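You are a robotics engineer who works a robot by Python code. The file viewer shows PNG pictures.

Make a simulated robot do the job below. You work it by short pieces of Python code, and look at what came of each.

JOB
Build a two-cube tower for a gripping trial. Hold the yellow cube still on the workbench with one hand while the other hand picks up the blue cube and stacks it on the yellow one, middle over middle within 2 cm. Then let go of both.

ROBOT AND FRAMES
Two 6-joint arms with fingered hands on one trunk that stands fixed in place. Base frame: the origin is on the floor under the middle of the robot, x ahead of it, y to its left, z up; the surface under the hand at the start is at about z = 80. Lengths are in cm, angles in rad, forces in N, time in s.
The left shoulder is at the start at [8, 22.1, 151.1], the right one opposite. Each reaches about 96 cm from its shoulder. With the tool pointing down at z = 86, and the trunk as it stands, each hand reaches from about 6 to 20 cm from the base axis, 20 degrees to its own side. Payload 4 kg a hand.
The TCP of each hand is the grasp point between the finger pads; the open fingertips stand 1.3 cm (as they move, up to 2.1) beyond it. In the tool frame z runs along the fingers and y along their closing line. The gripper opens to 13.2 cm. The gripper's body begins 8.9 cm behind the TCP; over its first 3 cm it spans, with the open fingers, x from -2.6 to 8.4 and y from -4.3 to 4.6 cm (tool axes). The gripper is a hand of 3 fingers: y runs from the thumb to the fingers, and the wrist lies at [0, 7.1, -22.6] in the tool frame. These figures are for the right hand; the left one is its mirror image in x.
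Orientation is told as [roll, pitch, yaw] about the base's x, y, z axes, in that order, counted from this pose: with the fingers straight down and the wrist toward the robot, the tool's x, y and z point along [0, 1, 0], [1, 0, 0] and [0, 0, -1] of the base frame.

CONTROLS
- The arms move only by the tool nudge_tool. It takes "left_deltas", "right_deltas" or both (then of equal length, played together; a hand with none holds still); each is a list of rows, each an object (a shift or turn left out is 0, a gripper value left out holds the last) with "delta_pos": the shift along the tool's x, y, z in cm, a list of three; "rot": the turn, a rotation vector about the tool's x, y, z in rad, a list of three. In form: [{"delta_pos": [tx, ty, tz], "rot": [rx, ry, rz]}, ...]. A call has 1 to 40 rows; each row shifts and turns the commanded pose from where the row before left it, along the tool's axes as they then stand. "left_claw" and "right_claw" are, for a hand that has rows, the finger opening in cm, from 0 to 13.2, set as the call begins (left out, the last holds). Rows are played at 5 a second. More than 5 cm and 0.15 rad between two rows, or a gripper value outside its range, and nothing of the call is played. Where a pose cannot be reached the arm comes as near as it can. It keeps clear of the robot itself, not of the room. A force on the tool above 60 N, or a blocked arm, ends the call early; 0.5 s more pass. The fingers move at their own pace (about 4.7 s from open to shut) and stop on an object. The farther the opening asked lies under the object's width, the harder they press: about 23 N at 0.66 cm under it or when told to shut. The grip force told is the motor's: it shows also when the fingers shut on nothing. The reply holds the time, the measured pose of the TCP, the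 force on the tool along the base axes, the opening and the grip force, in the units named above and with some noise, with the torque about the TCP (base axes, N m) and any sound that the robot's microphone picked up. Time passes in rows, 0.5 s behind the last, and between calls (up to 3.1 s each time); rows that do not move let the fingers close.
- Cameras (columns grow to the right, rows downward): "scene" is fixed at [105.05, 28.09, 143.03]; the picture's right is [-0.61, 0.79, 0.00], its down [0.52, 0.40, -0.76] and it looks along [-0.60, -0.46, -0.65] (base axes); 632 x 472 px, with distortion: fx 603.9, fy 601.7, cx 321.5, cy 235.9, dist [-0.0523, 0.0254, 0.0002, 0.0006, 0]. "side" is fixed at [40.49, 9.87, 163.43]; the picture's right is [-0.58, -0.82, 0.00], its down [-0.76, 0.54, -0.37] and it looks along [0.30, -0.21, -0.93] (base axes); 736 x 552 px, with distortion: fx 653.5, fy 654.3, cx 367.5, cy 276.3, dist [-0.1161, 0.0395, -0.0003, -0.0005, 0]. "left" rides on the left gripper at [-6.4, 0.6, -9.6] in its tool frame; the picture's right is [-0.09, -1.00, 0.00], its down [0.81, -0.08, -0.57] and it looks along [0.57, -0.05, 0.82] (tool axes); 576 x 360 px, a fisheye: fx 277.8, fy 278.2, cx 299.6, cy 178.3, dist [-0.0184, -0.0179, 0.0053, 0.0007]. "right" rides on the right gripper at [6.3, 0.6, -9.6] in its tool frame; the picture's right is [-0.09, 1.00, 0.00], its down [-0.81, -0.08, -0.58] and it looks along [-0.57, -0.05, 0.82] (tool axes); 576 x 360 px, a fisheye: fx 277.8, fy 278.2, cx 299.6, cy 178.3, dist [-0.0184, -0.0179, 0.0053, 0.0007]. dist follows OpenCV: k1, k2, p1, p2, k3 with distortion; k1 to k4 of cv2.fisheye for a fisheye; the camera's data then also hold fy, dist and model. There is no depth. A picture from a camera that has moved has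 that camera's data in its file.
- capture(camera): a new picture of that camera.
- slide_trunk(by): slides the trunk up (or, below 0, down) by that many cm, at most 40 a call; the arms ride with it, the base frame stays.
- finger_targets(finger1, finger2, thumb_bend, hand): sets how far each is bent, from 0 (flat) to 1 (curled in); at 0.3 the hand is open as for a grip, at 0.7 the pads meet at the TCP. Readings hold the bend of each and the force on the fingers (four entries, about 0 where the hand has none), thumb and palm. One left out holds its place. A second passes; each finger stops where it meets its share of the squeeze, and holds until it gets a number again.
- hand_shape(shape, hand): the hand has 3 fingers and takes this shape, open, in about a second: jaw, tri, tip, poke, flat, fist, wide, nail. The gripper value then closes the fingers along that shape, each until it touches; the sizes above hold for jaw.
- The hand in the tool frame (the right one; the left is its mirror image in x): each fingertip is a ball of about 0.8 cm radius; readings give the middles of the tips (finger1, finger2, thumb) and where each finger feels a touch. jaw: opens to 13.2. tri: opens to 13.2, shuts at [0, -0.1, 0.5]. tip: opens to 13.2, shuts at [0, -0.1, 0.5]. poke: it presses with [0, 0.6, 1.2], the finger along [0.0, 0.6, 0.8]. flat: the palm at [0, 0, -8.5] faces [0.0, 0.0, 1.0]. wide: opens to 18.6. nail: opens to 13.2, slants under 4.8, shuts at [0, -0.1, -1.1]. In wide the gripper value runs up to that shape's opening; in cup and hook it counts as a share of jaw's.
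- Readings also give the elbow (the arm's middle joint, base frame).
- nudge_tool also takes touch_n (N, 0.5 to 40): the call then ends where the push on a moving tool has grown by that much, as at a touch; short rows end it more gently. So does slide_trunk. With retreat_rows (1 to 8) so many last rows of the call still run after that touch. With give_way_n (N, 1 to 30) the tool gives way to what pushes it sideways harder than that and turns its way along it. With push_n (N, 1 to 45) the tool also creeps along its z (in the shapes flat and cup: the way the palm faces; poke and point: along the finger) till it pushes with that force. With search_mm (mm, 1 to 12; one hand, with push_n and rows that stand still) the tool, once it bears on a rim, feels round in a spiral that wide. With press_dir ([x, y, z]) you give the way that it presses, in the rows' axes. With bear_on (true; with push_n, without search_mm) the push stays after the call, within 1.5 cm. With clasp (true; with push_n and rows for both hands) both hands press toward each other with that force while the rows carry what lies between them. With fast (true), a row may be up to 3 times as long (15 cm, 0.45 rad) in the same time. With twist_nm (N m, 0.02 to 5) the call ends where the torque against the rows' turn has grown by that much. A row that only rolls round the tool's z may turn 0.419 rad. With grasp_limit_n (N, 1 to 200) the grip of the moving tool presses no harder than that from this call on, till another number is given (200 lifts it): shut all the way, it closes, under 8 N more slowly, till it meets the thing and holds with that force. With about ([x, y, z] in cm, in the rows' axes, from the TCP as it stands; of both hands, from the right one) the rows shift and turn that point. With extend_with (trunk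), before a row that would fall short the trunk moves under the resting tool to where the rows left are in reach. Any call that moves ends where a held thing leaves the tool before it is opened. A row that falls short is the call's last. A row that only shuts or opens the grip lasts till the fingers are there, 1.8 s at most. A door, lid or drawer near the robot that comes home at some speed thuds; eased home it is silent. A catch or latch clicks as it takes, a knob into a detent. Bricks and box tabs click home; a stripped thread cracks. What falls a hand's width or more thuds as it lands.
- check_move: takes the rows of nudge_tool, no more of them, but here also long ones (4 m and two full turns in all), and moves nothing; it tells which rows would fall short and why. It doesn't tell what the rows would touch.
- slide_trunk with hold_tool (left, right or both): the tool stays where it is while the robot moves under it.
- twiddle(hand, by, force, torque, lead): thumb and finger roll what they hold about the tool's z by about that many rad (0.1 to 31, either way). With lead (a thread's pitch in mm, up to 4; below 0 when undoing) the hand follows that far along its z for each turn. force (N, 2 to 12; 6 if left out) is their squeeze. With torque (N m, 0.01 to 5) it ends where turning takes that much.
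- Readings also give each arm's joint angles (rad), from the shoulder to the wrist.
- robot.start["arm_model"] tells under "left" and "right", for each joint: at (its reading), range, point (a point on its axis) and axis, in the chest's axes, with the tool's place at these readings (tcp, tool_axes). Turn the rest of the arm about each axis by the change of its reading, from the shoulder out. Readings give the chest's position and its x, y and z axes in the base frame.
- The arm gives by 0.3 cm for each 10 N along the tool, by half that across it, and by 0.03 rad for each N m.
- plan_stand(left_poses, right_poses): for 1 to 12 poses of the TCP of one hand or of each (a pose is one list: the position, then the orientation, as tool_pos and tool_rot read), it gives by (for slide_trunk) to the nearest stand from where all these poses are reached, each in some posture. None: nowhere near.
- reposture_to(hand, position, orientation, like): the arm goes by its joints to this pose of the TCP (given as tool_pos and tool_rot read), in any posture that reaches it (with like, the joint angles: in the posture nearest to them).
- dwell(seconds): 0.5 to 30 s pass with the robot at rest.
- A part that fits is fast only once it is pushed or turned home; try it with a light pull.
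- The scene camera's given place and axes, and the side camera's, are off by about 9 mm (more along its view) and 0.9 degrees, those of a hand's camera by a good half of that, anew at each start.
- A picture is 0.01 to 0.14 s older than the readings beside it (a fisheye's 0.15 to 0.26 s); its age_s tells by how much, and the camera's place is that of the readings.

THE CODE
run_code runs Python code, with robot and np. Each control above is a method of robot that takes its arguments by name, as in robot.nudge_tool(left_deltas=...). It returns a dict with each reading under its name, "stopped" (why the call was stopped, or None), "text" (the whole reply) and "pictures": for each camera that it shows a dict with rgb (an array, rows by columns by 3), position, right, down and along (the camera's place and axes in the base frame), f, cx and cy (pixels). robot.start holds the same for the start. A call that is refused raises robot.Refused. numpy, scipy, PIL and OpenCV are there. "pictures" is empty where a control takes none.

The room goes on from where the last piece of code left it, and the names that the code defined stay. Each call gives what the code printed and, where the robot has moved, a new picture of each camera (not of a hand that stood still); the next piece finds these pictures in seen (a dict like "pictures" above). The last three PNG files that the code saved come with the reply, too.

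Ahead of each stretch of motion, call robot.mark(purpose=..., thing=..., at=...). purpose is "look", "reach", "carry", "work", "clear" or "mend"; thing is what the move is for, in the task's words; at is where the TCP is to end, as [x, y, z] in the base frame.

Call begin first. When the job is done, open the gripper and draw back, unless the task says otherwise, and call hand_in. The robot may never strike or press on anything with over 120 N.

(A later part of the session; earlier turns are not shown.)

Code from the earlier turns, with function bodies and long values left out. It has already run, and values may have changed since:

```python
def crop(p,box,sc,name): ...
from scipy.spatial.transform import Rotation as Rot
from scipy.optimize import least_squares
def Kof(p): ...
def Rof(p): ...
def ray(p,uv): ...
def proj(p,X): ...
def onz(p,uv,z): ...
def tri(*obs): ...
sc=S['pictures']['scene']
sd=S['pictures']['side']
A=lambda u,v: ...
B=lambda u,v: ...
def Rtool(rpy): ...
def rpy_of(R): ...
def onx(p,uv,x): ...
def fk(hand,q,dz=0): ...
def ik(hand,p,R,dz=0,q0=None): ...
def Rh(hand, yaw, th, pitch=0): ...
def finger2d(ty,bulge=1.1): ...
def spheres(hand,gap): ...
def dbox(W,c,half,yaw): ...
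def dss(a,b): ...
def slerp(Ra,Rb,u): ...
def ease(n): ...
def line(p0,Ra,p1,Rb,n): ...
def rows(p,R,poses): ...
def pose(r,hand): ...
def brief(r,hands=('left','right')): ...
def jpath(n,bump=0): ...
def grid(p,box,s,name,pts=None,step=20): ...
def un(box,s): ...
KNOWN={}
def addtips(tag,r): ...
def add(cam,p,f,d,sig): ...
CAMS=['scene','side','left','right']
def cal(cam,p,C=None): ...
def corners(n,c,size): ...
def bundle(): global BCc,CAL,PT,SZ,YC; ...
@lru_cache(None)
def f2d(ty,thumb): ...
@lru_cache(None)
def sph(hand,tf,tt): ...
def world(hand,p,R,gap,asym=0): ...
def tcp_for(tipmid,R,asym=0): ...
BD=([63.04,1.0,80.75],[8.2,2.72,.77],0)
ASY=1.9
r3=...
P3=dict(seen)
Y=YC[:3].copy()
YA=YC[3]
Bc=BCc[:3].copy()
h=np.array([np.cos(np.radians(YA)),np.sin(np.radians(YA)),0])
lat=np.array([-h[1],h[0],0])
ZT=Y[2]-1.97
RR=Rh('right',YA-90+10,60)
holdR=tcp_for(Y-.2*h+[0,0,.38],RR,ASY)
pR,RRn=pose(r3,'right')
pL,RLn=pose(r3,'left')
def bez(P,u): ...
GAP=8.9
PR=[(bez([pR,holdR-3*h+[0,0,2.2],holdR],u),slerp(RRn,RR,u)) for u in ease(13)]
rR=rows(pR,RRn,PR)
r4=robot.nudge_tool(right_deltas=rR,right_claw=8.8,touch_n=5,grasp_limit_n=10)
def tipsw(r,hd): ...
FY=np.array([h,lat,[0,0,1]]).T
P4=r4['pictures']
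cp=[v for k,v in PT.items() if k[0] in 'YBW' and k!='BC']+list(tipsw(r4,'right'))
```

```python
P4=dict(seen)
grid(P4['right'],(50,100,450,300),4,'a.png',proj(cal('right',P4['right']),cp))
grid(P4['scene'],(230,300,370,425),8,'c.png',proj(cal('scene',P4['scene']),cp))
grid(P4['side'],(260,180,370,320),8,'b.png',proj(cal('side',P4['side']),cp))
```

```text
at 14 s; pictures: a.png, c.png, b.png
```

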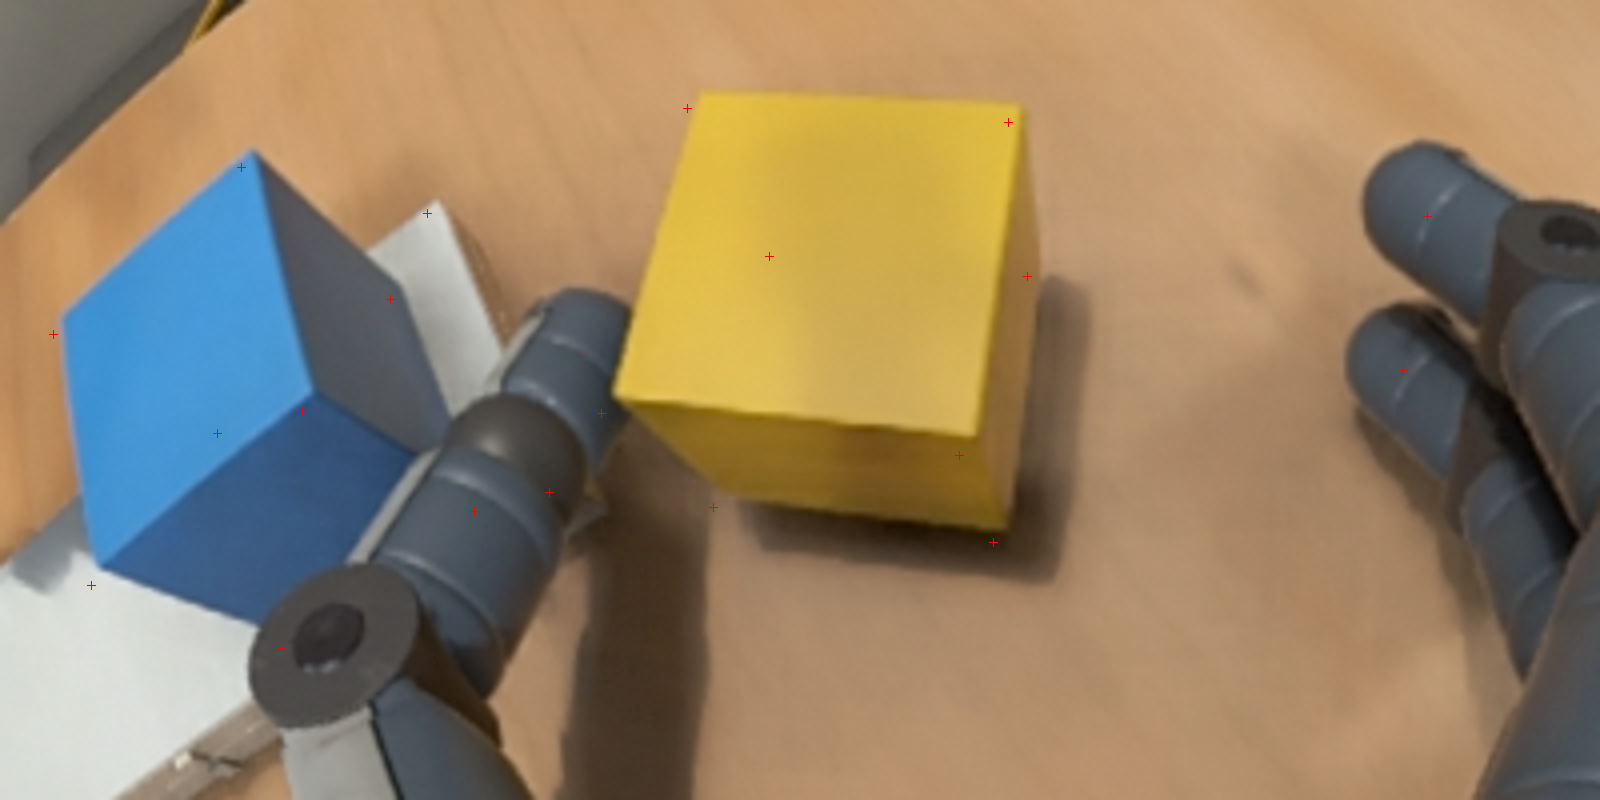

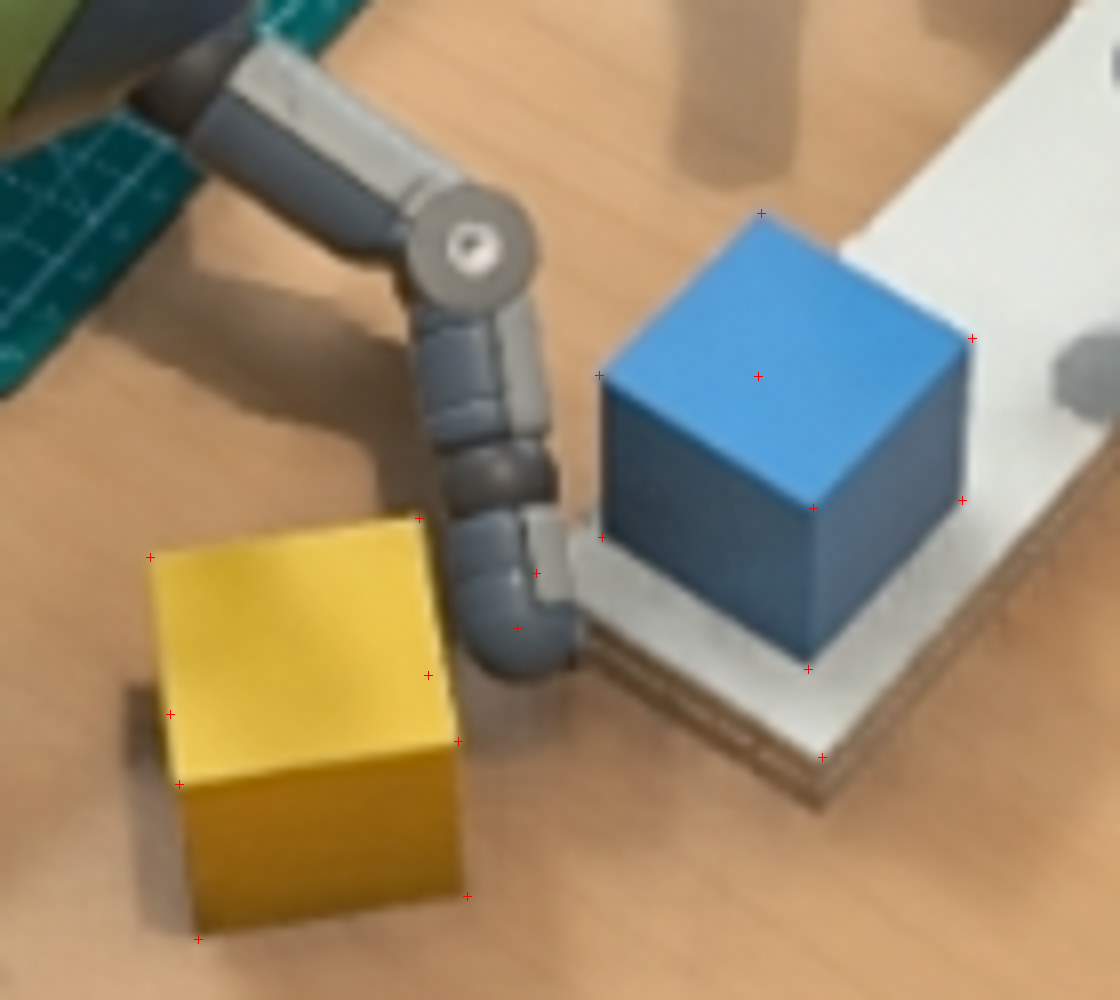

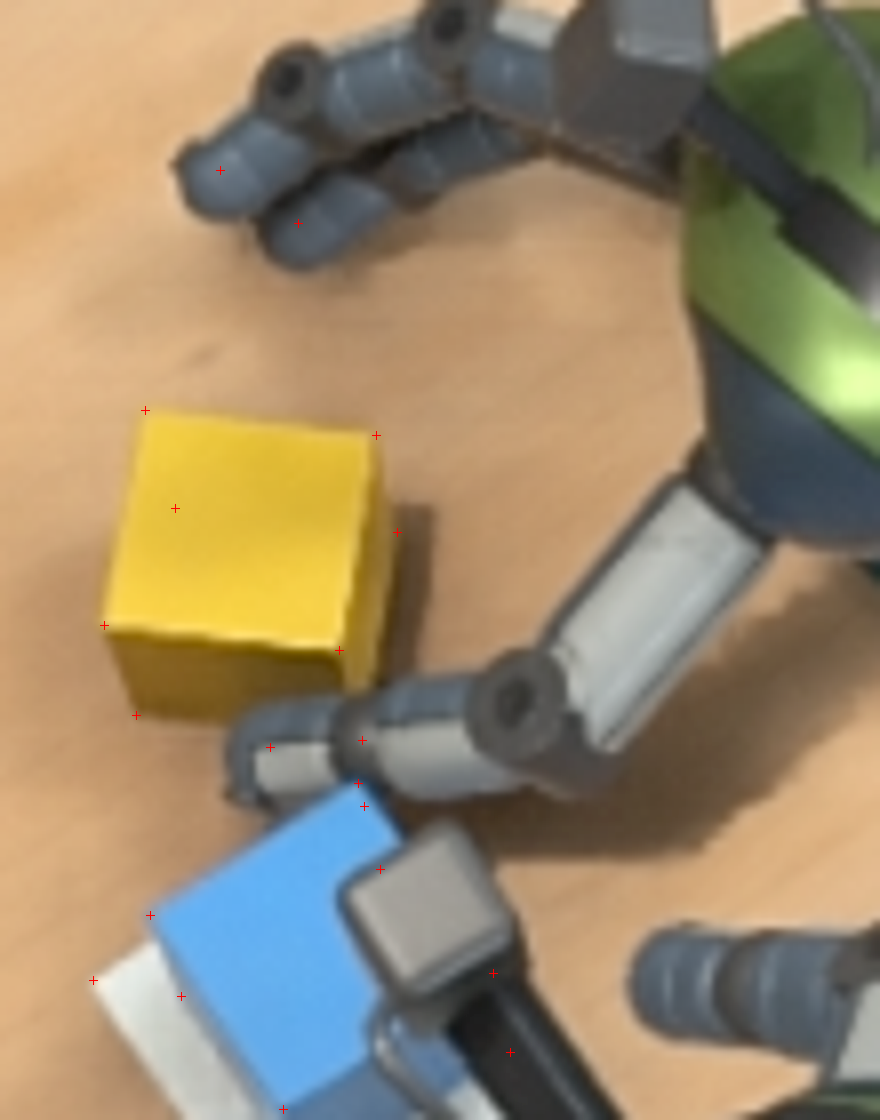

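```python
robot.mark(purpose='reach',thing='yellow cube',at=holdR.round(1).tolist())
r5=robot.finger_targets(finger1=.68,finger2=.69,hand='right');brief(r5,['right']);print((tipsw(r5,'right')-Y)@FY)
```

```text
t 15.8 stopped None chest [0.38, 0.05, 122.09]
right {'tool_pos': [76.89, -3.95, 82.56], 'tool_rot': [1.049, 0.008, -0.561], 'force': [-0.7, 0.6, 0.7], 'mean force': [-0.36, 0.01, -0.04], 'torque': [0.01, 0.0, -0.03], 'finger_gap': 6.82, 'grip_force': 0.1, 'shape': 'fingers', 'bend': [0.56, 0.55, 0.43], 'finger forces': [0.0, 0.0, 0.0, 0.1, 0.0, 0.1], 'fingertips': [[1.22, 2.94, 0.67], [-1.17, 3.26, 0.72], [0.02, -5.23, 0.43]], 'joint angles': [0.033, 0.834, 0.0, 0.681, 1.162, -1.773, 0.209], 'elbow': [38.38, -23.13, 99.69]}
{}
[[ 1.33 -4.68  1.29]
 [ 0.25 -5.18 -0.81]
 [-0.85  3.24  0.44]]
at 16 s; pictures: scene, right, side
```

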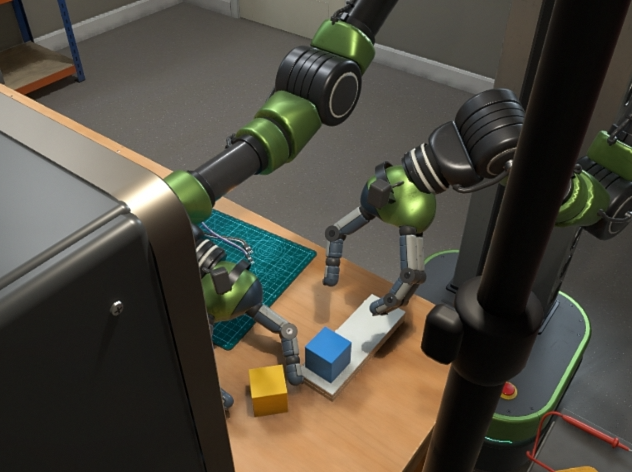

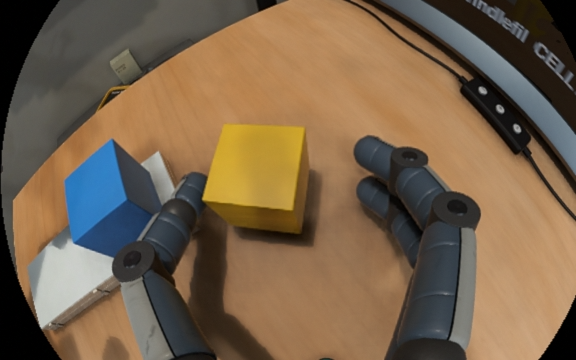

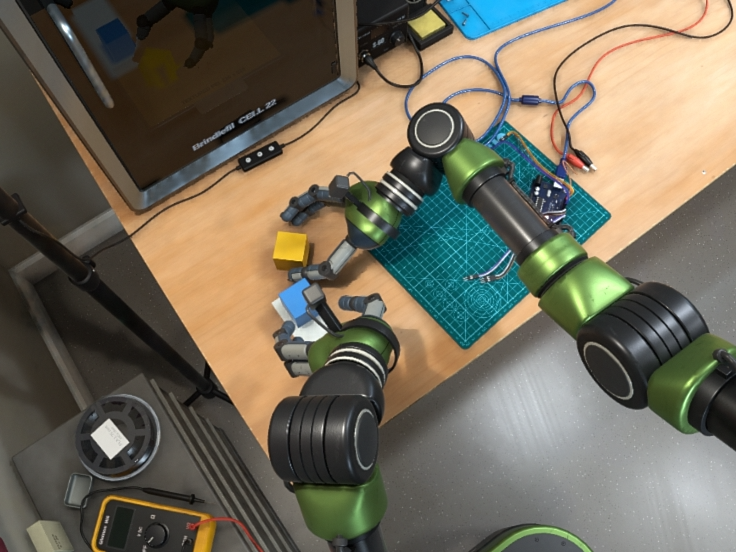

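```python
c=robot.capture(camera='right');print(c['text']);grid(c['pictures']['right'],(50,100,450,300),3,'a.png')
```

```text
taken
at 16 s; pictures: a.png
```

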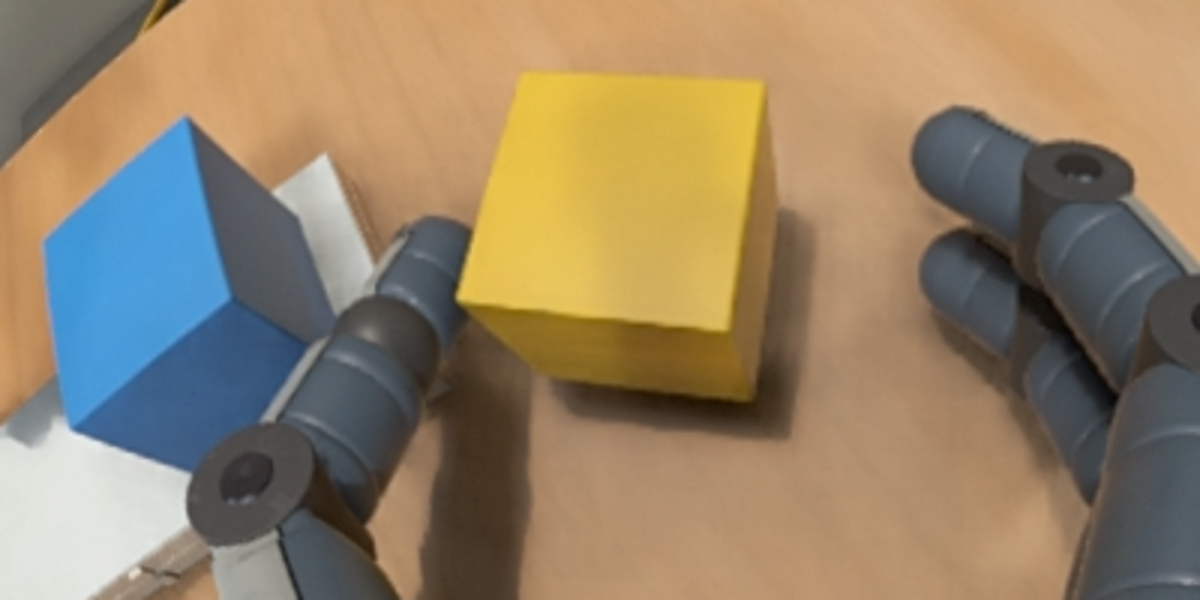

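```python
r6=robot.finger_targets(finger1=.735,finger2=.745,thumb_bend=.457,hand='right');brief(r6,['right']);print((tipsw(r6,'right')-Y)@FY)
```

```text
t 17.2 stopped None chest [0.38, 0.06, 122.09]
Traceback (most recent call last):
  File "code23", line 1, in <module>
    r6=robot.finger_targets(finger1=.735,finger2=.745,thumb_bend=.457,hand='right');brief(r6,['right']);print((tipsw(r6,'right')-Y)@FY)
                                                                                    ~~~~~^^^^^^^^^^^^^^
  File "code8", line 12, in brief
    for hd in hands: print(hd,{k[len(hd)+1:]:(np.asarray(v).tolist() if not isinstance(v,(str,dict)) else v) for k,v in r.items() if k.startswith(hd+'_')})
                                              ~~~~~~~~~~^^^
ValueError: setting an array element with a sequence. The requested array has an inhomogeneous shape after 1 dimensions. The detected shape was (3,) + inhomogeneous part.
at 17 s; pictures: scene, right, side
```

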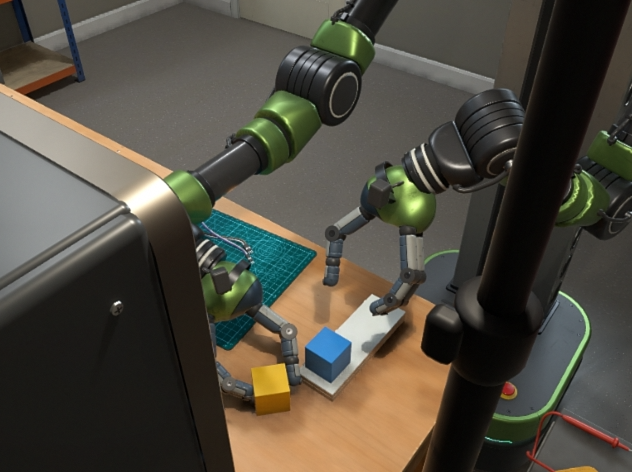

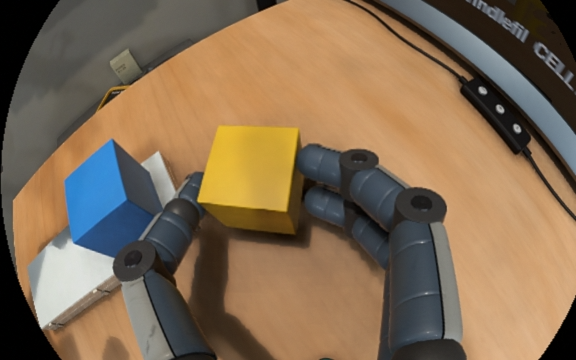

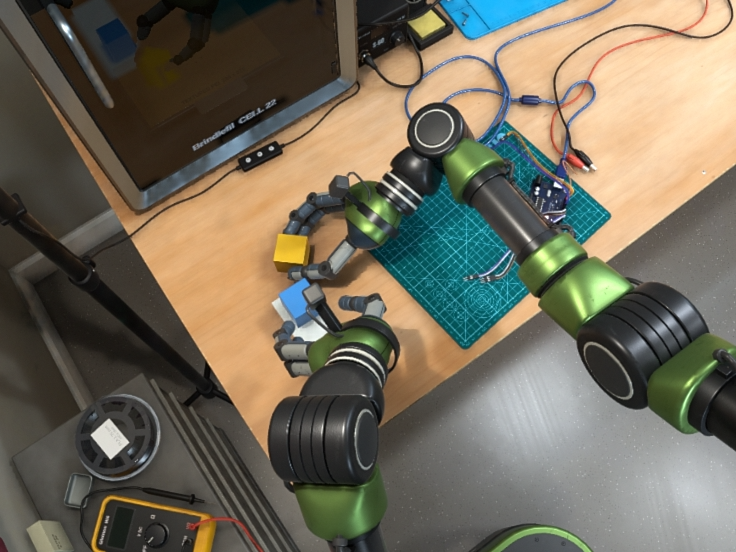

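```python
def brief(r,hands=('left','right')):
    skip=[hd for hd in('left','right') if hd not in hands]+['chest axes','trunk']
    print('\n'.join(l for l in r['text'].split('\n') if not l.startswith(tuple(skip))))
brief(r6,['right']);print((tipsw(r6,'right')-Y)@FY)
def actual(r,hd):
    t=np.array(r[hd+'_fingertips']);p,R=pose(r,hd);a=sph(hd,round(float(t[:2,1].mean()),2),round(float(-t[2,1]),2));return np.c_[a[:,:3]@R.T+p,a[:,3]]
WR=actual(r6,'right');pL,RLn=pose(r6,'left')
for thl,yl,off in[(40,90,-.3),(40,87,-.3),(40,87,-.5),(40,84,-.3),(35,87,-.4)]:
    RL=Rh('left',yl,thl);pickL=tcp_for(Bc+[off,0,.35],RL)+.06*RL[:,1]
    PL=line(pL,RLn,pickL,RL,12);Ws=[world('left',p,R,5.6) for p,R in PL]
    RP=Rot.from_euler('z',YA-90,degrees=True).as_matrix();pp=Y+[0,0,3.95]+.25*lat+RP@(pickL-Bc)
    print(thl,yl,off,'right %.2f blue %.2f board %.2f'%(min(dss(W,WR) for W in Ws),min(dbox(W,Bc,2,0).min() for W in Ws),min(dbox(W,*BD).min() for W in Ws)),'place',dss(world('left',pp,RP@RL,4),WR),dss(world('left',pp,RP@RL,6),WR))
```

```text
time_s: 17.2
right_tool_pos: [76.89, -3.95, 82.56]
right_tool_rot: [1.049, 0.008, -0.561]
right_force: [0.4, -0.2, 0.8]
right_mean force: [0.06, -0.04, 0.07]
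right_torque: [0.0, 0.01, -0.02]
right_finger_gap: 4.25
right_grip_force: 0.4
right_shape: fingers
right_bend: [0.72, 0.72, 0.45]
right_finger forces: [1.1, 0.0, 0.0, 0.0, 1.1, 0.0]
right_fingertips: [[1.21, 0.51, 0.33], [-1.15, 0.61, 0.19], [-0.02, -5.04, 0.41]]
right_touch: [[1.15, -0.07, 0.46], -, [-0.09, -4.41, -0.23]]
right_joint angles: [0.033, 0.834, 0.0, 0.681, 1.162, -1.773, 0.209]
right_elbow: [38.38, -23.13, 99.69]
chest position: [0.38, 0.06, 122.09]
[[ 0.63 -2.34  1.47]
 [-0.64 -2.64 -0.5 ]
 [-0.85  3.05  0.41]]
40 90 -0.3 right 0.66 blue 0.69 board 0.86 place 1.5293059787689087 0.9935335463220198
40 87 -0.3 right 0.81 blue 0.69 board 0.88 place 1.5419639401326 0.9735677815059212
40 87 -0.5 right 0.97 blue 0.69 board 0.88 place 1.4705898166075284 0.9102499365617089
40 84 -0.3 right 0.97 blue 0.68 board 0.89 place 1.508864459135079 0.9449757321323098
35 87 -0.4 right 0.86 blue 0.69 board 0.95 place 1.5938117717315945 1.0039570414253778
at 17 s; pictures: none, as the robot has not moved
```

```python
r7=robot.finger_targets(finger1=.75,finger2=.77,thumb_bend=.49,hand='right');brief(r7,['right']);print((tipsw(r7,'right')-Y)@FY)
```

```text
time_s: 18.1
right_tool_pos: [76.89, -3.95, 82.56]
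right_tool_rot: [1.049, 0.008, -0.561]
right_force: [1.0, -0.5, -0.7]
right_mean force: [0.04, 0.35, 0.06]
right_torque: [0.02, -0.02, -0.02]
right_finger_gap: 3.97
right_grip_force: 8.3
right_shape: fingers
right_bend: [0.72, 0.73, 0.46]
right_finger forces: [4.4, 4.2, 0.0, 0.0, 8.7, 0.0]
right_fingertips: [[1.21, 0.4, 0.11], [-1.14, 0.19, 0.0], [0.08, -4.97, 0.43]]
right_touch: [[1.2, -0.16, 0.33], [-1.07, -0.29, 0.16], [0.03, -4.42, 0.0]]
right_joint angles: [0.033, 0.834, 0.0, 0.681, 1.162, -1.773, 0.209]
right_elbow: [38.38, -23.13, 99.69]
chest position: [0.38, 0.06, 122.09]
[[ 0.42 -2.27  1.58]
 [-0.87 -2.26 -0.4 ]
 [-0.77  2.99  0.49]]
at 18 s; pictures: scene, side
```

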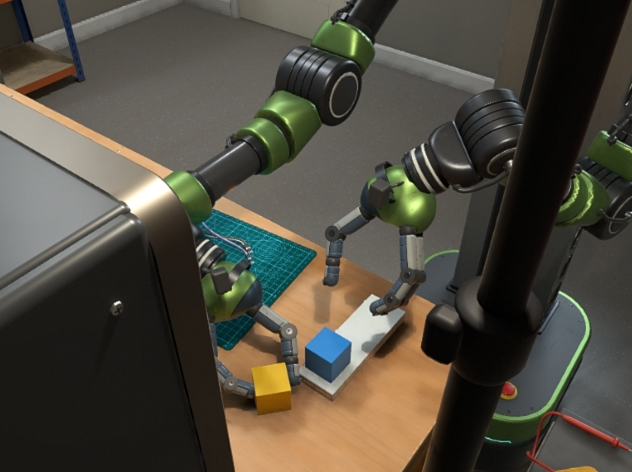

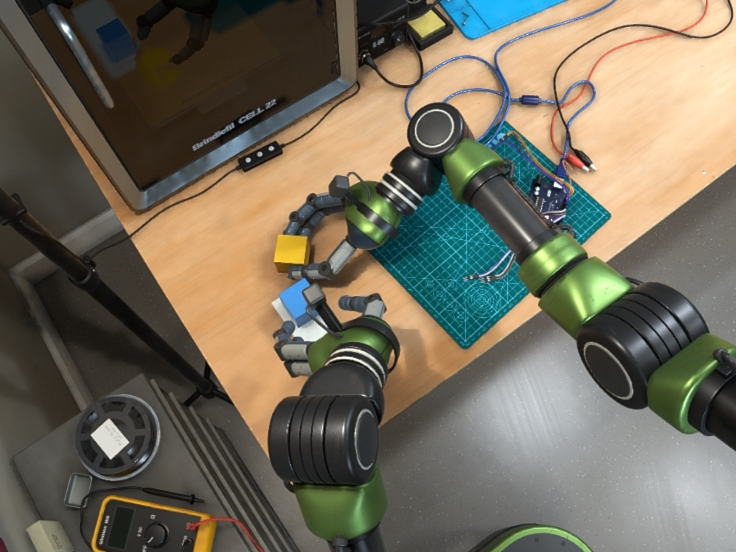

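```python
P7={k:robot.capture(camera=k)['pictures'][k] for k in CAMS}
grid(P7['scene'],(235,350,315,425),10,'a.png');grid(P7['left'],(285,0,400,85),8,'b.png');grid(P7['right'],(170,110,350,250),6,'c.png')
```

```text
at 18 s; pictures: a.png, b.png, c.png
```

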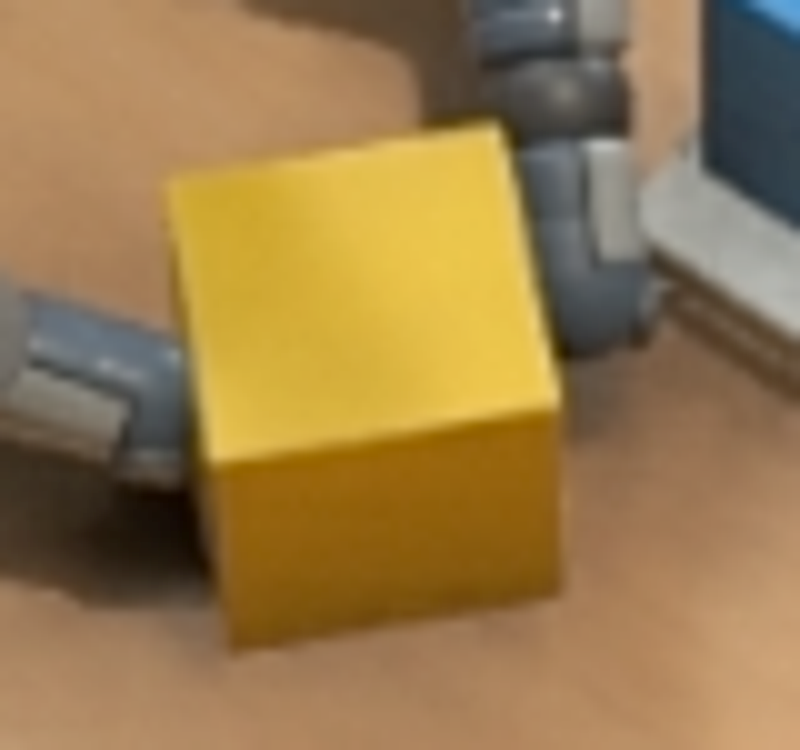

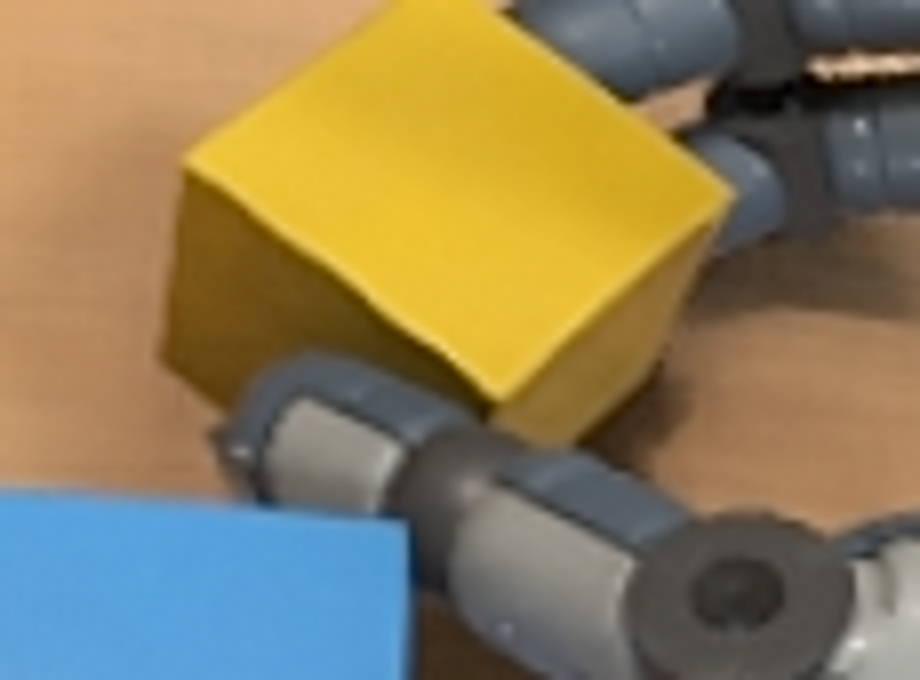

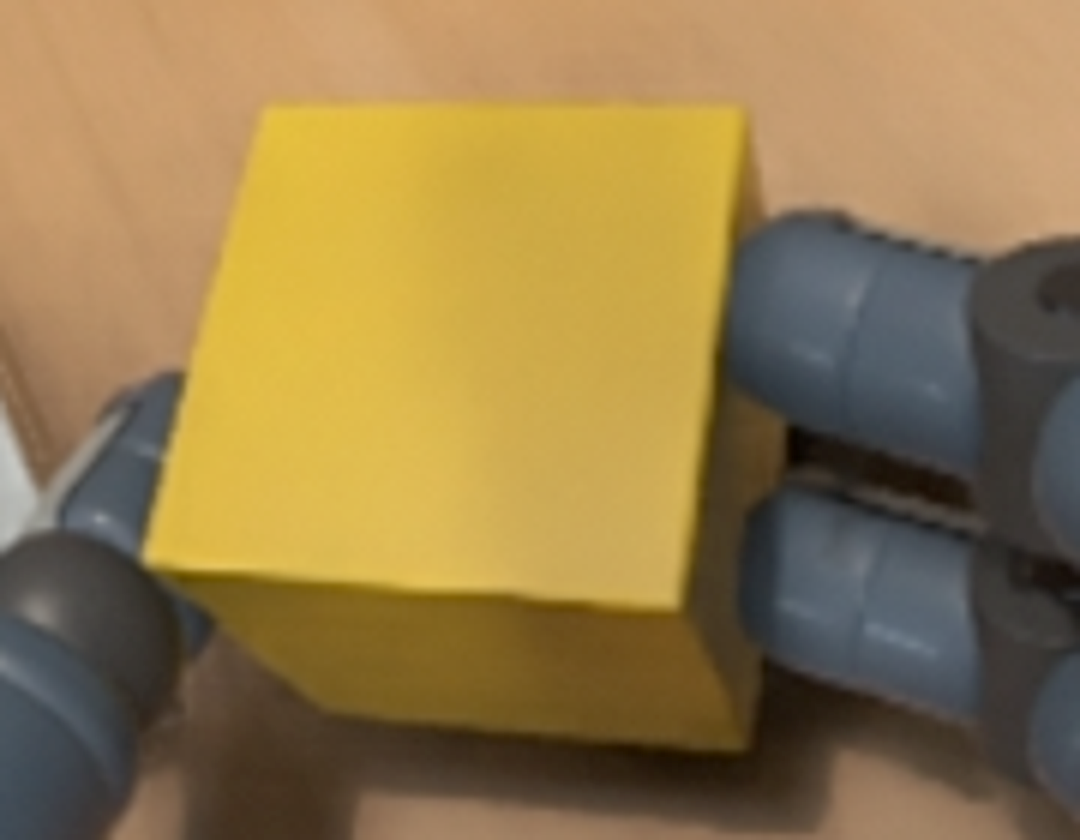

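```python
def fitcube(obs,c0,yaw0,size=3.92,show=True):
    L=corners('Y',np.zeros(4),size);nh=len(obs)
    def f(x):
        R=Rot.from_euler('xyz',x[3:6],degrees=True).as_matrix();res=[]
        for i,(cam,p,fn,d) in enumerate(obs):
            q=cal(cam,p);e=x[6+3*i:9+3*i];q['position']=q['position']+e
            res.append(((proj(q,[x[:3]+R@L['Y'+k[1:]] for k in d])-[fn(*v) for v in d.values()])/.6).ravel());res.append(e/(.08 if cam in('left','right') else .02))
        return np.concatenate(res)
    r=least_squares(f,np.r_[c0,0,0,yaw0,np.zeros(3*nh)])
    if show: print('centre',r.x[:3],'rpy deg',r.x[3:6],'rms',np.sqrt(np.mean(r.fun**2)).round(2),'cam shifts',r.x[6:])
    return r.x[:6]
y7=fitcube([('scene',P7['scene'],un((235,350),10),dict(Y1=(165,181),Y2=(497,120),Y3=(559,405),Y4=(213,467),Y3b=(561,594),Y4b=(233,652))),
 ('left',P7['left'],un((285,0),8),dict(Y3=(184,163),Y2=(497,403),Y1=(736,193),Y3b=(161,358))),
 ('right',P7['right'],un((170,110),6),dict(Y3=(263,103),Y4=(744,104),Y1=(682,612),Y2=(141,566),Y1b=(748,752),Y2b=(328,712)))],Y,YA)
WR=actual(r7,'right');pL,RLn=pose(r7,'left');print(pL)
RL=Rh('left',87,40);pickL=tcp_for(Bc+[-.4,0,.3],RL)+.08*RL[:,1]
PL=line(pL,RLn,pickL,RL,11);Ws=[world('left',p,R,5.6) for p,R in PL]
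print(pickL,'right %.2f blue %.2f board %.2f'%(min(dss(W,WR) for W in Ws),min(dbox(W,Bc,2,0).min() for W in Ws),min(dbox(W,*BD).min() for W in Ws)))
rL=rows(pL,RLn,PL)
RPz=Rot.from_euler('z',y7[5]-90,degrees=True).as_matrix();pp=y7[:3]+[0,0,3.92]+RPz@(pickL-Bc)
carry=[(bez([pickL,pickL+[0,.3,6.5],pp+[-1.5,1.3,4.5],pp+[0,0,2.5],pp],u),slerp(RL,RPz@RL,np.clip((u-.12)/.68,0,1))) for u in ease(22)]
print(robot.check_move(left_deltas=rows(pL,RLn,PL+carry))['text'])
```

```text
centre [75.29 -2.26 82.1 ] rpy deg [-1.01  0.45 49.9 ] rms 0.47 cam shifts [ 0.   -0.    0.    0.07  0.06  0.04 -0.09  0.02 -0.07]
[62.78  0.91 90.31]
[67.51  0.75 84.16] right 0.93 blue 0.68 board 0.84
every row is in reach
left fingertips at the last pose, as now bent (base frame): [[78.1, -0.1, 87.1], [76.8, 1.2, 85.6], [72.5, -4.7, 86.4]]
at 18 s; pictures: scene, side
```

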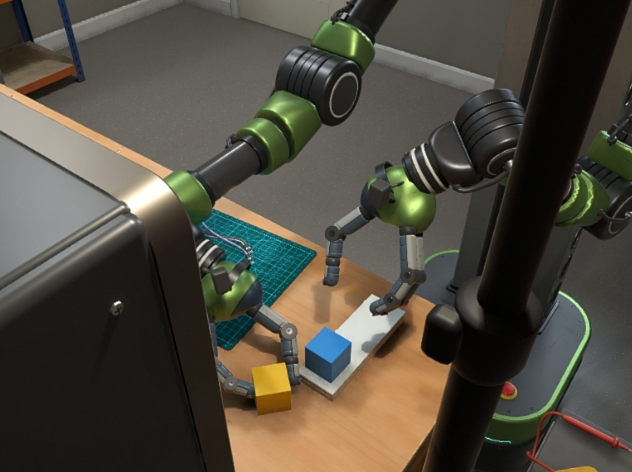

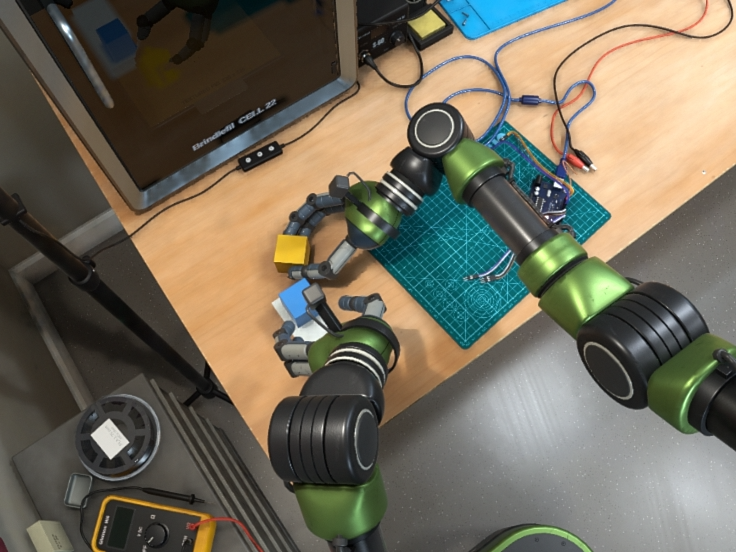

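```python
from scipy.ndimage import map_coordinates
def edgefit(pics,x0,edges,size=3.92,chan='yellow',free=(0,1,2,3,4,5)):
    L=corners('Y',np.zeros(4),size);x=np.array(x0,float);free=list(free)
    for it in range(3):
        R=Rot.from_euler('xyz',x[3:6],degrees=True).as_matrix();M=[]
        for cam,p in pics.items():
            q=cal(cam,p);im=np.asarray(p['rgb']).astype(float)
            for a,b in edges[cam]:
                Xa,Xb=L['Y'+a],L['Y'+b];ua,ub=proj(q,[x[:3]+R@Xa,x[:3]+R@Xb]);d=(ub-ua)/np.linalg.norm(ub-ua);n=np.array([-d[1],d[0]])
                for t in np.linspace(.15,.85,12):
                    X=Xa+t*(Xb-Xa);u=proj(q,x[:3]+R@X)[0];s=np.linspace(-2.2,2.2,23);P=u+s[:,None]*n
                    v=np.array([map_coordinates(im[...,c],[P[:,1],P[:,0]],order=1) for c in range(3)]);g=(np.gradient(v,axis=1)**2).sum(0)**1.5
                    M.append((q,X,n,n@u+(g*s).sum()/g.sum()))
        def f(z):
            y=x.copy();y[free]=z;R=Rot.from_euler('xyz',y[3:6],degrees=True).as_matrix()
            return np.array([n@proj(q,y[:3]+R@X)[0]-m for q,X,n,m in M])
        r=least_squares(f,x[free],loss='soft_l1',f_scale=.3);x[free]=r.x
    print(x,'rms px',np.sqrt(np.mean(r.fun**2)).round(2));return x
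E={'scene':[('1','2'),('2','3'),('3','4'),('4','1'),('3b','4b'),('3','3b')],'side':[('1','2'),('2','3'),('3','4'),('4','1'),('3','3b')]}
ya=edgefit({'scene':sc,'side':sd},[*Y,0,0,YA],E);yb=edgefit({k:P4[k] for k in E},[*Y,0,0,YA],E);yc=edgefit({k:P7[k] for k in E},y7,E);yd=edgefit({k:seen[k] for k in E},y7,E)
```

```text
[75.65 -2.37 81.97  0.28 -0.09 47.49] rms px 0.24
[75.65 -2.37 81.98  0.15 -0.06 47.29] rms px 0.23
[75.26 -2.25 82.03 -1.39  0.4  49.5 ] rms px 0.26
[75.26 -2.25 82.03 -1.42  0.39 49.51] rms px 0.26
at 18 s; pictures: none, as the robot has not moved
```

```python
pR,RRn=pose(r7,'right')
rR=rows(pR,RRn,[(pR+[0,0,-.18*min(1,(i+1)/4)],RRn) for i in range(len(rL))])
robot.mark(purpose='reach',thing='blue cube',at=pickL.round(1).tolist())
r8=robot.nudge_tool(left_deltas=rL,right_deltas=rR,touch_n=10);brief(r8)
print(tipsw(r8,'left')-Bc,(tipsw(r8,'right')-Y)@FY)
```

```text
time_s: 21.8
left_tool_pos: [67.62, 0.82, 84.23]
left_tool_rot: [-0.7, 0.003, 1.522]
left_force: [0.8, 0.6, 0.1]
left_torque: [0.01, -0.04, -0.01]
left_finger_gap: 5.59
left_grip_force: 0.1
left_shape: jaw
left_bend: [0.54, 0.54, 0.53]
left_finger forces: [0.1, 0.0, 0.0, 0.1, 0.1, 0.1]
left_fingertips: [[-1.15, 3.46, 0.54], [1.2, 3.5, 0.48], [0.03, -3.75, 0.43]]
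left_joint angles: [-0.29, 0.325, 0.0, 1.773, 0.555, -1.312, 1.628]
left_elbow: [22.88, 17.51, 87.6]
right_tool_pos: [76.89, -3.97, 82.49]
right_tool_rot: [1.05, 0.011, -0.561]
right_force: [1.0, -0.8, 2.8]
right_torque: [0.03, 0.08, 0.0]
right_finger_gap: 3.97
right_grip_force: 9.2
right_shape: fingers
right_bend: [0.72, 0.73, 0.46]
right_finger forces: [4.9, 3.9, 0.0, 0.0, 8.6, 0.0]
right_fingertips: [[1.21, 0.4, 0.11], [-1.14, 0.19, 0.0], [0.08, -4.97, 0.43]]
right_touch: [[1.16, -0.2, 0.29], [-1.09, -0.38, 0.03], [-0.07, -4.35, 0.03]]
right_joint angles: [0.035, 0.836, 0.0, 0.672, 1.162, -1.773, 0.206]
right_elbow: [38.28, -23.2, 99.87]
left joints allow a turn about the tool's z of: [1.222, -1.047]
right joints allow a turn about the tool's z of: [2.443, -3.491]
chest position: [0.37, 0.06, 122.09]
[[ 0.82  3.56  1.03]
 [-1.01  3.69 -0.44]
 [-0.5  -3.59  0.38]] [[ 0.4  -2.28  1.51]
 [-0.88 -2.27 -0.47]
 [-0.79  2.97  0.43]]
at 22 s; pictures: scene, left, side
```

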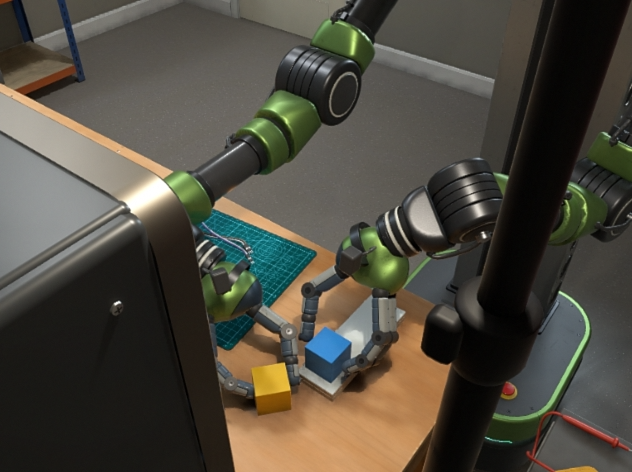

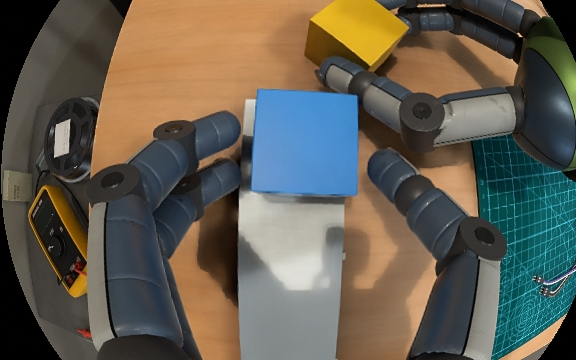

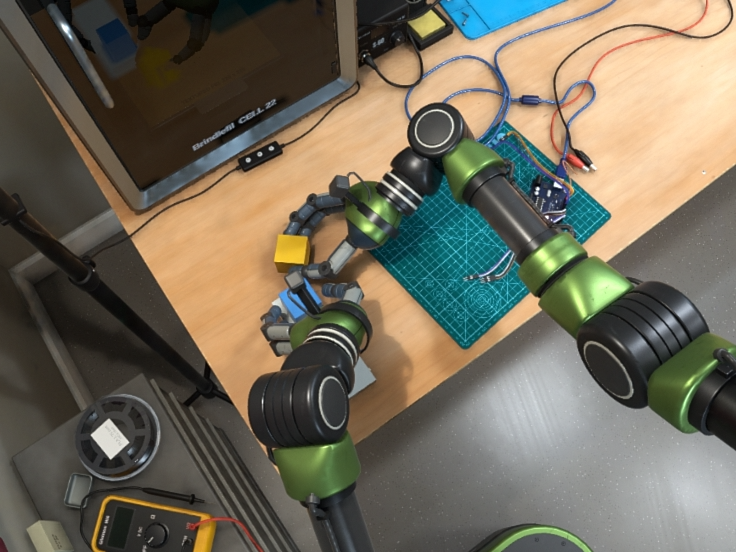

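```python
Z={'delta_pos':[0,0,0],'rot':[0,0,0]}
r9=robot.nudge_tool(left_deltas=[Z,Z],left_claw=2.8,grasp_limit_n=12);brief(r9);print(tipsw(r9,'left')-Bc)
```

```text
time_s: 23.0
left_tool_pos: [67.61, 0.82, 84.24]
left_tool_rot: [-0.7, 0.003, 1.522]
left_force: [1.1, 0.5, 0.3]
left_mean force: [-0.09, -0.16, -0.29]
left_torque: [0.01, 0.01, -0.01]
left_finger_gap: 3.73
left_grip_force: 12.3
left_shape: jaw
left_bend: [0.59, 0.59, 0.59]
left_finger forces: [5.5, 5.2, 0.1, 0.0, 10.5, 0.0]
left_fingertips: [[-1.15, 2.56, 0.49], [1.22, 2.61, 0.43], [0.07, -2.66, 0.34]]
left_touch: [[-1.17, 1.99, 0.54], [1.15, 1.95, 0.52], [0.07, -1.97, 0.34]]
left_joint angles: [-0.29, 0.325, 0.0, 1.773, 0.555, -1.312, 1.628]
left_elbow: [22.88, 17.51, 87.6]
right_tool_pos: [76.89, -3.96, 82.49]
right_tool_rot: [1.05, 0.011, -0.561]
right_force: [0.2, -0.5, 2.3]
right_mean force: [0.48, 0.13, 2.1]
right_torque: [0.05, 0.05, 0.01]
right_finger_gap: 3.97
right_grip_force: 8.6
right_shape: fingers
right_bend: [0.72, 0.73, 0.46]
right_finger forces: [4.8, 3.9, 0.1, 0.0, 8.5, 0.0]
right_fingertips: [[1.21, 0.4, 0.11], [-1.14, 0.19, 0.0], [0.08, -4.97, 0.43]]
right_touch: [[1.17, -0.22, 0.32], [-1.05, -0.43, 0.11], [-0.01, -4.34, -0.01]]
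right_joint angles: [0.035, 0.836, 0.0, 0.672, 1.162, -1.773, 0.206]
right_elbow: [38.19, -23.12, 99.81]
left joints allow a turn about the tool's z of: [1.222, -1.047]
chest position: [0.36, 0.06, 122.09]
[[ 0.74  2.66  1.08]
 [-1.11  2.8  -0.4 ]
 [-0.55 -2.5   0.43]]
at 23 s; pictures: scene, left, side
```

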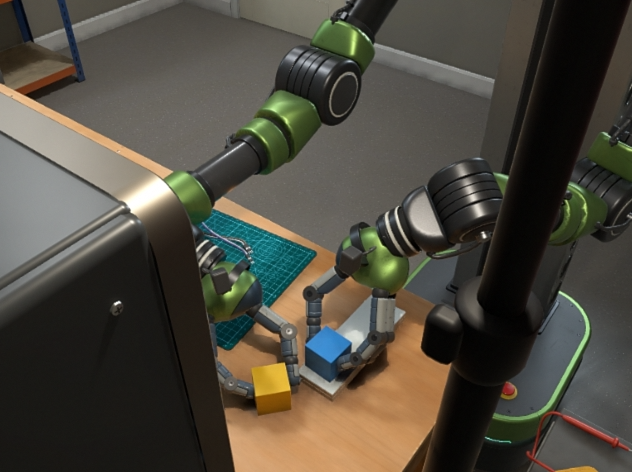

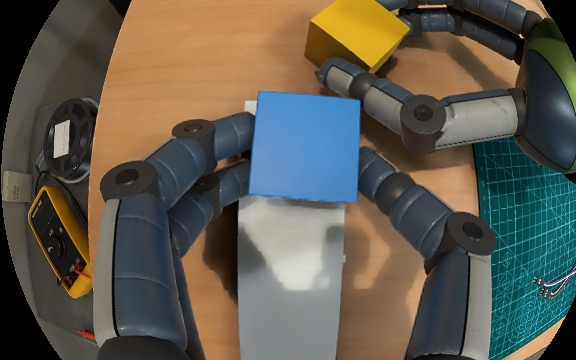

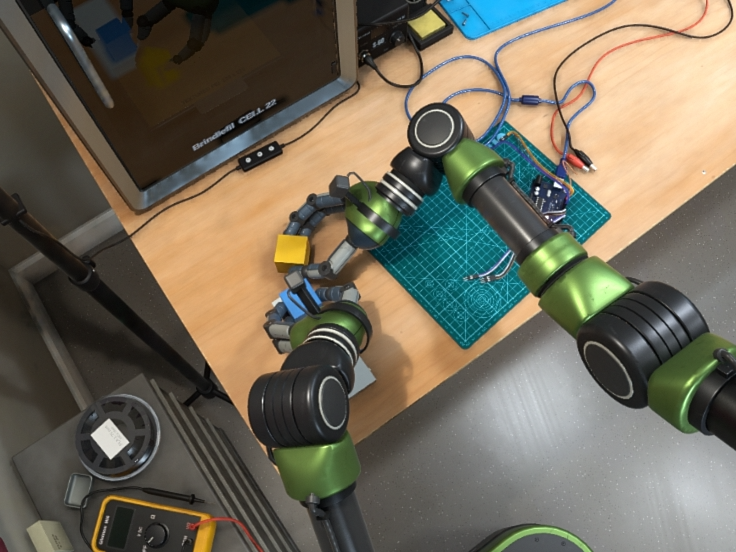

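```python
P9=dict(seen)
y9=edgefit({k:P9[k] for k in E},yd,E)
EB={'scene':[('1','2'),('2','3'),('3','4'),('4','1'),('3b','4b'),('4','4b')],'left':[('1','2'),('2','3'),('3','4'),('4','1')]}
b0=fitcube([('left',P9['left'],lambda u,v:(u,v),dict(B3=(258.5,91.5),B4=(360,99),B1=(357.5,202),B2=(248,194.5)))],Bc,0)
b9=edgefit({k:P9[k] for k in EB},b0,EB)
pL,RLn=pose(r9,'left');WR=actual(r9,'right')
Rb=Rot.from_euler('xyz',b9[3:],degrees=True).as_matrix();cb=RLn.T@(b9[:3]-pL);Rcb=RLn.T@Rb;print(cb)
Ry=Rot.from_euler('z',y9[5],degrees=True).as_matrix()
RP=Rot.from_euler('z',y9[5]-90-b9[5],degrees=True).as_matrix()@RLn
goal=y9[:3]+[0,0,3.93]+.05*Ry[:,1];placeL=goal-RP@cb;over=placeL+[0,0,1.3]
def cube_clear(p,R,W):
    Rc=R@Rcb;q=np.abs((W[:,:3]-(p+R@cb))@Rc)-1.97
    return (np.linalg.norm(np.maximum(q,0),axis=1)+np.minimum(q.max(1),0)-W[:,3]).min()
sm=lambda x:(lambda t:t*t*(3-2*t))(np.clip(x,0,1))
carry=[(bez([pL,pL+[-.5,.6,5.5],over+[-2.5,2.6,2.6],over+[0,0,1.6],over],u),slerp(RLn,RP,sm((u-.08)/.8))) for u in ease(17)]
for p,R in carry: print(p,'hand %.2f cube %.2f'%(dss(world('left',p,R,3.7),WR),cube_clear(p,R,WR)))
rL=rows(pL,RLn,carry);print(max(np.linalg.norm(r['rot']) for r in rL),placeL)
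```

```text
[75.26 -2.27 81.98 -0.95 -0.07 49.55] rms px 0.24
centre [68.05  0.48 83.79] rpy deg [-3.01  1.03 -2.19] rms 0.17 cam shifts [-0.  0.  0.]
[68.15  0.53 83.65 -1.76 -1.03 -2.17] rms px 0.58
[-0.04 -0.26  0.81]
[67.59  0.84 84.46] hand 1.36 cube 0.79
[67.58  0.9  85.04] hand 1.36 cube 0.82
[67.67  0.97 85.86] hand 1.45 cube 0.79
[67.93  1.02 86.79] hand 1.64 cube 0.79
[68.42  1.01 87.68] hand 1.95 cube 1.08
[69.16  0.91 88.44] hand 2.29 cube 1.51
[70.08  0.71 89.  ] hand 2.60 cube 1.84
[71.1   0.41 89.35] hand 2.85 cube 2.05
[72.11  0.02 89.48] hand 3.02 cube 2.15
[73.03 -0.4  89.42] hand 3.13 cube 2.14
[73.78 -0.81 89.22] hand 3.13 cube 2.04
[74.33 -1.16 88.94] hand 3.07 cube 1.87
[74.68 -1.43 88.61] hand 2.95 cube 1.66
[74.87 -1.59 88.3 ] hand 2.80 cube 1.47
[74.95 -1.66 88.04] hand 2.64 cube 1.29
[74.98 -1.68 87.86] hand 2.52 cube 1.15
[74.98 -1.68 87.8 ] hand 2.47 cube 1.10
0.10968239987694786 [74.98 -1.68 86.5 ]
at 23 s; pictures: none, as the robot has not moved
```

```python
robot.mark(purpose='carry',thing='blue cube',at=placeL.round(1).tolist())
r10=robot.nudge_tool(left_deltas=rL);brief(r10);print(over,rpy_of(RP))
```

```text
time_s: 26.7
left_tool_pos: [74.99, -1.85, 87.83]
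left_tool_rot: [-0.693, 0.003, 0.849]
left_force: [0.3, -0.9, -0.1]
left_torque: [0.0, -0.01, -0.04]
left_finger_gap: 3.73
left_grip_force: 12.2
left_shape: jaw
left_bend: [0.59, 0.59, 0.59]
left_finger forces: [5.6, 5.1, 0.1, 0.0, 10.5, 0.1]
left_fingertips: [[-1.15, 2.56, 0.49], [1.22, 2.61, 0.43], [0.07, -2.66, 0.34]]
left_touch: [[-1.21, 1.91, 0.52], [1.07, 2.01, 0.45], [-0.04, -2.0, 0.27]]
left_joint angles: [-0.148, 0.728, 0.0, 1.213, 0.956, -1.724, 1.004]
left_elbow: [35.73, 17.56, 96.67]
right_tool_pos: [76.9, -3.96, 82.48]
right_tool_rot: [1.05, 0.011, -0.561]
right_force: [0.8, -0.8, 2.5]
right_torque: [0.1, 0.13, 0.01]
right_finger_gap: 3.97
right_grip_force: 8.6
right_shape: fingers
right_bend: [0.72, 0.73, 0.46]
right_finger forces: [4.7, 3.8, 0.0, 0.1, 8.7, 0.0]
right_fingertips: [[1.21, 0.4, 0.11], [-1.14, 0.19, 0.0], [0.08, -4.97, 0.43]]
right_touch: [[1.12, -0.24, 0.27], [-1.08, -0.38, 0.06], [0.0, -4.42, 0.09]]
right_joint angles: [0.035, 0.834, 0.0, 0.677, 1.162, -1.775, 0.208]
right_elbow: [38.19, -23.03, 99.75]
left joints allow a turn about the tool's z of: [0.873, -1.92]
chest position: [0.44, -0.06, 122.08]
[74.98 -1.68 87.8 ] [-0.7   0.    0.85]
at 27 s; pictures: scene, left, side
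```

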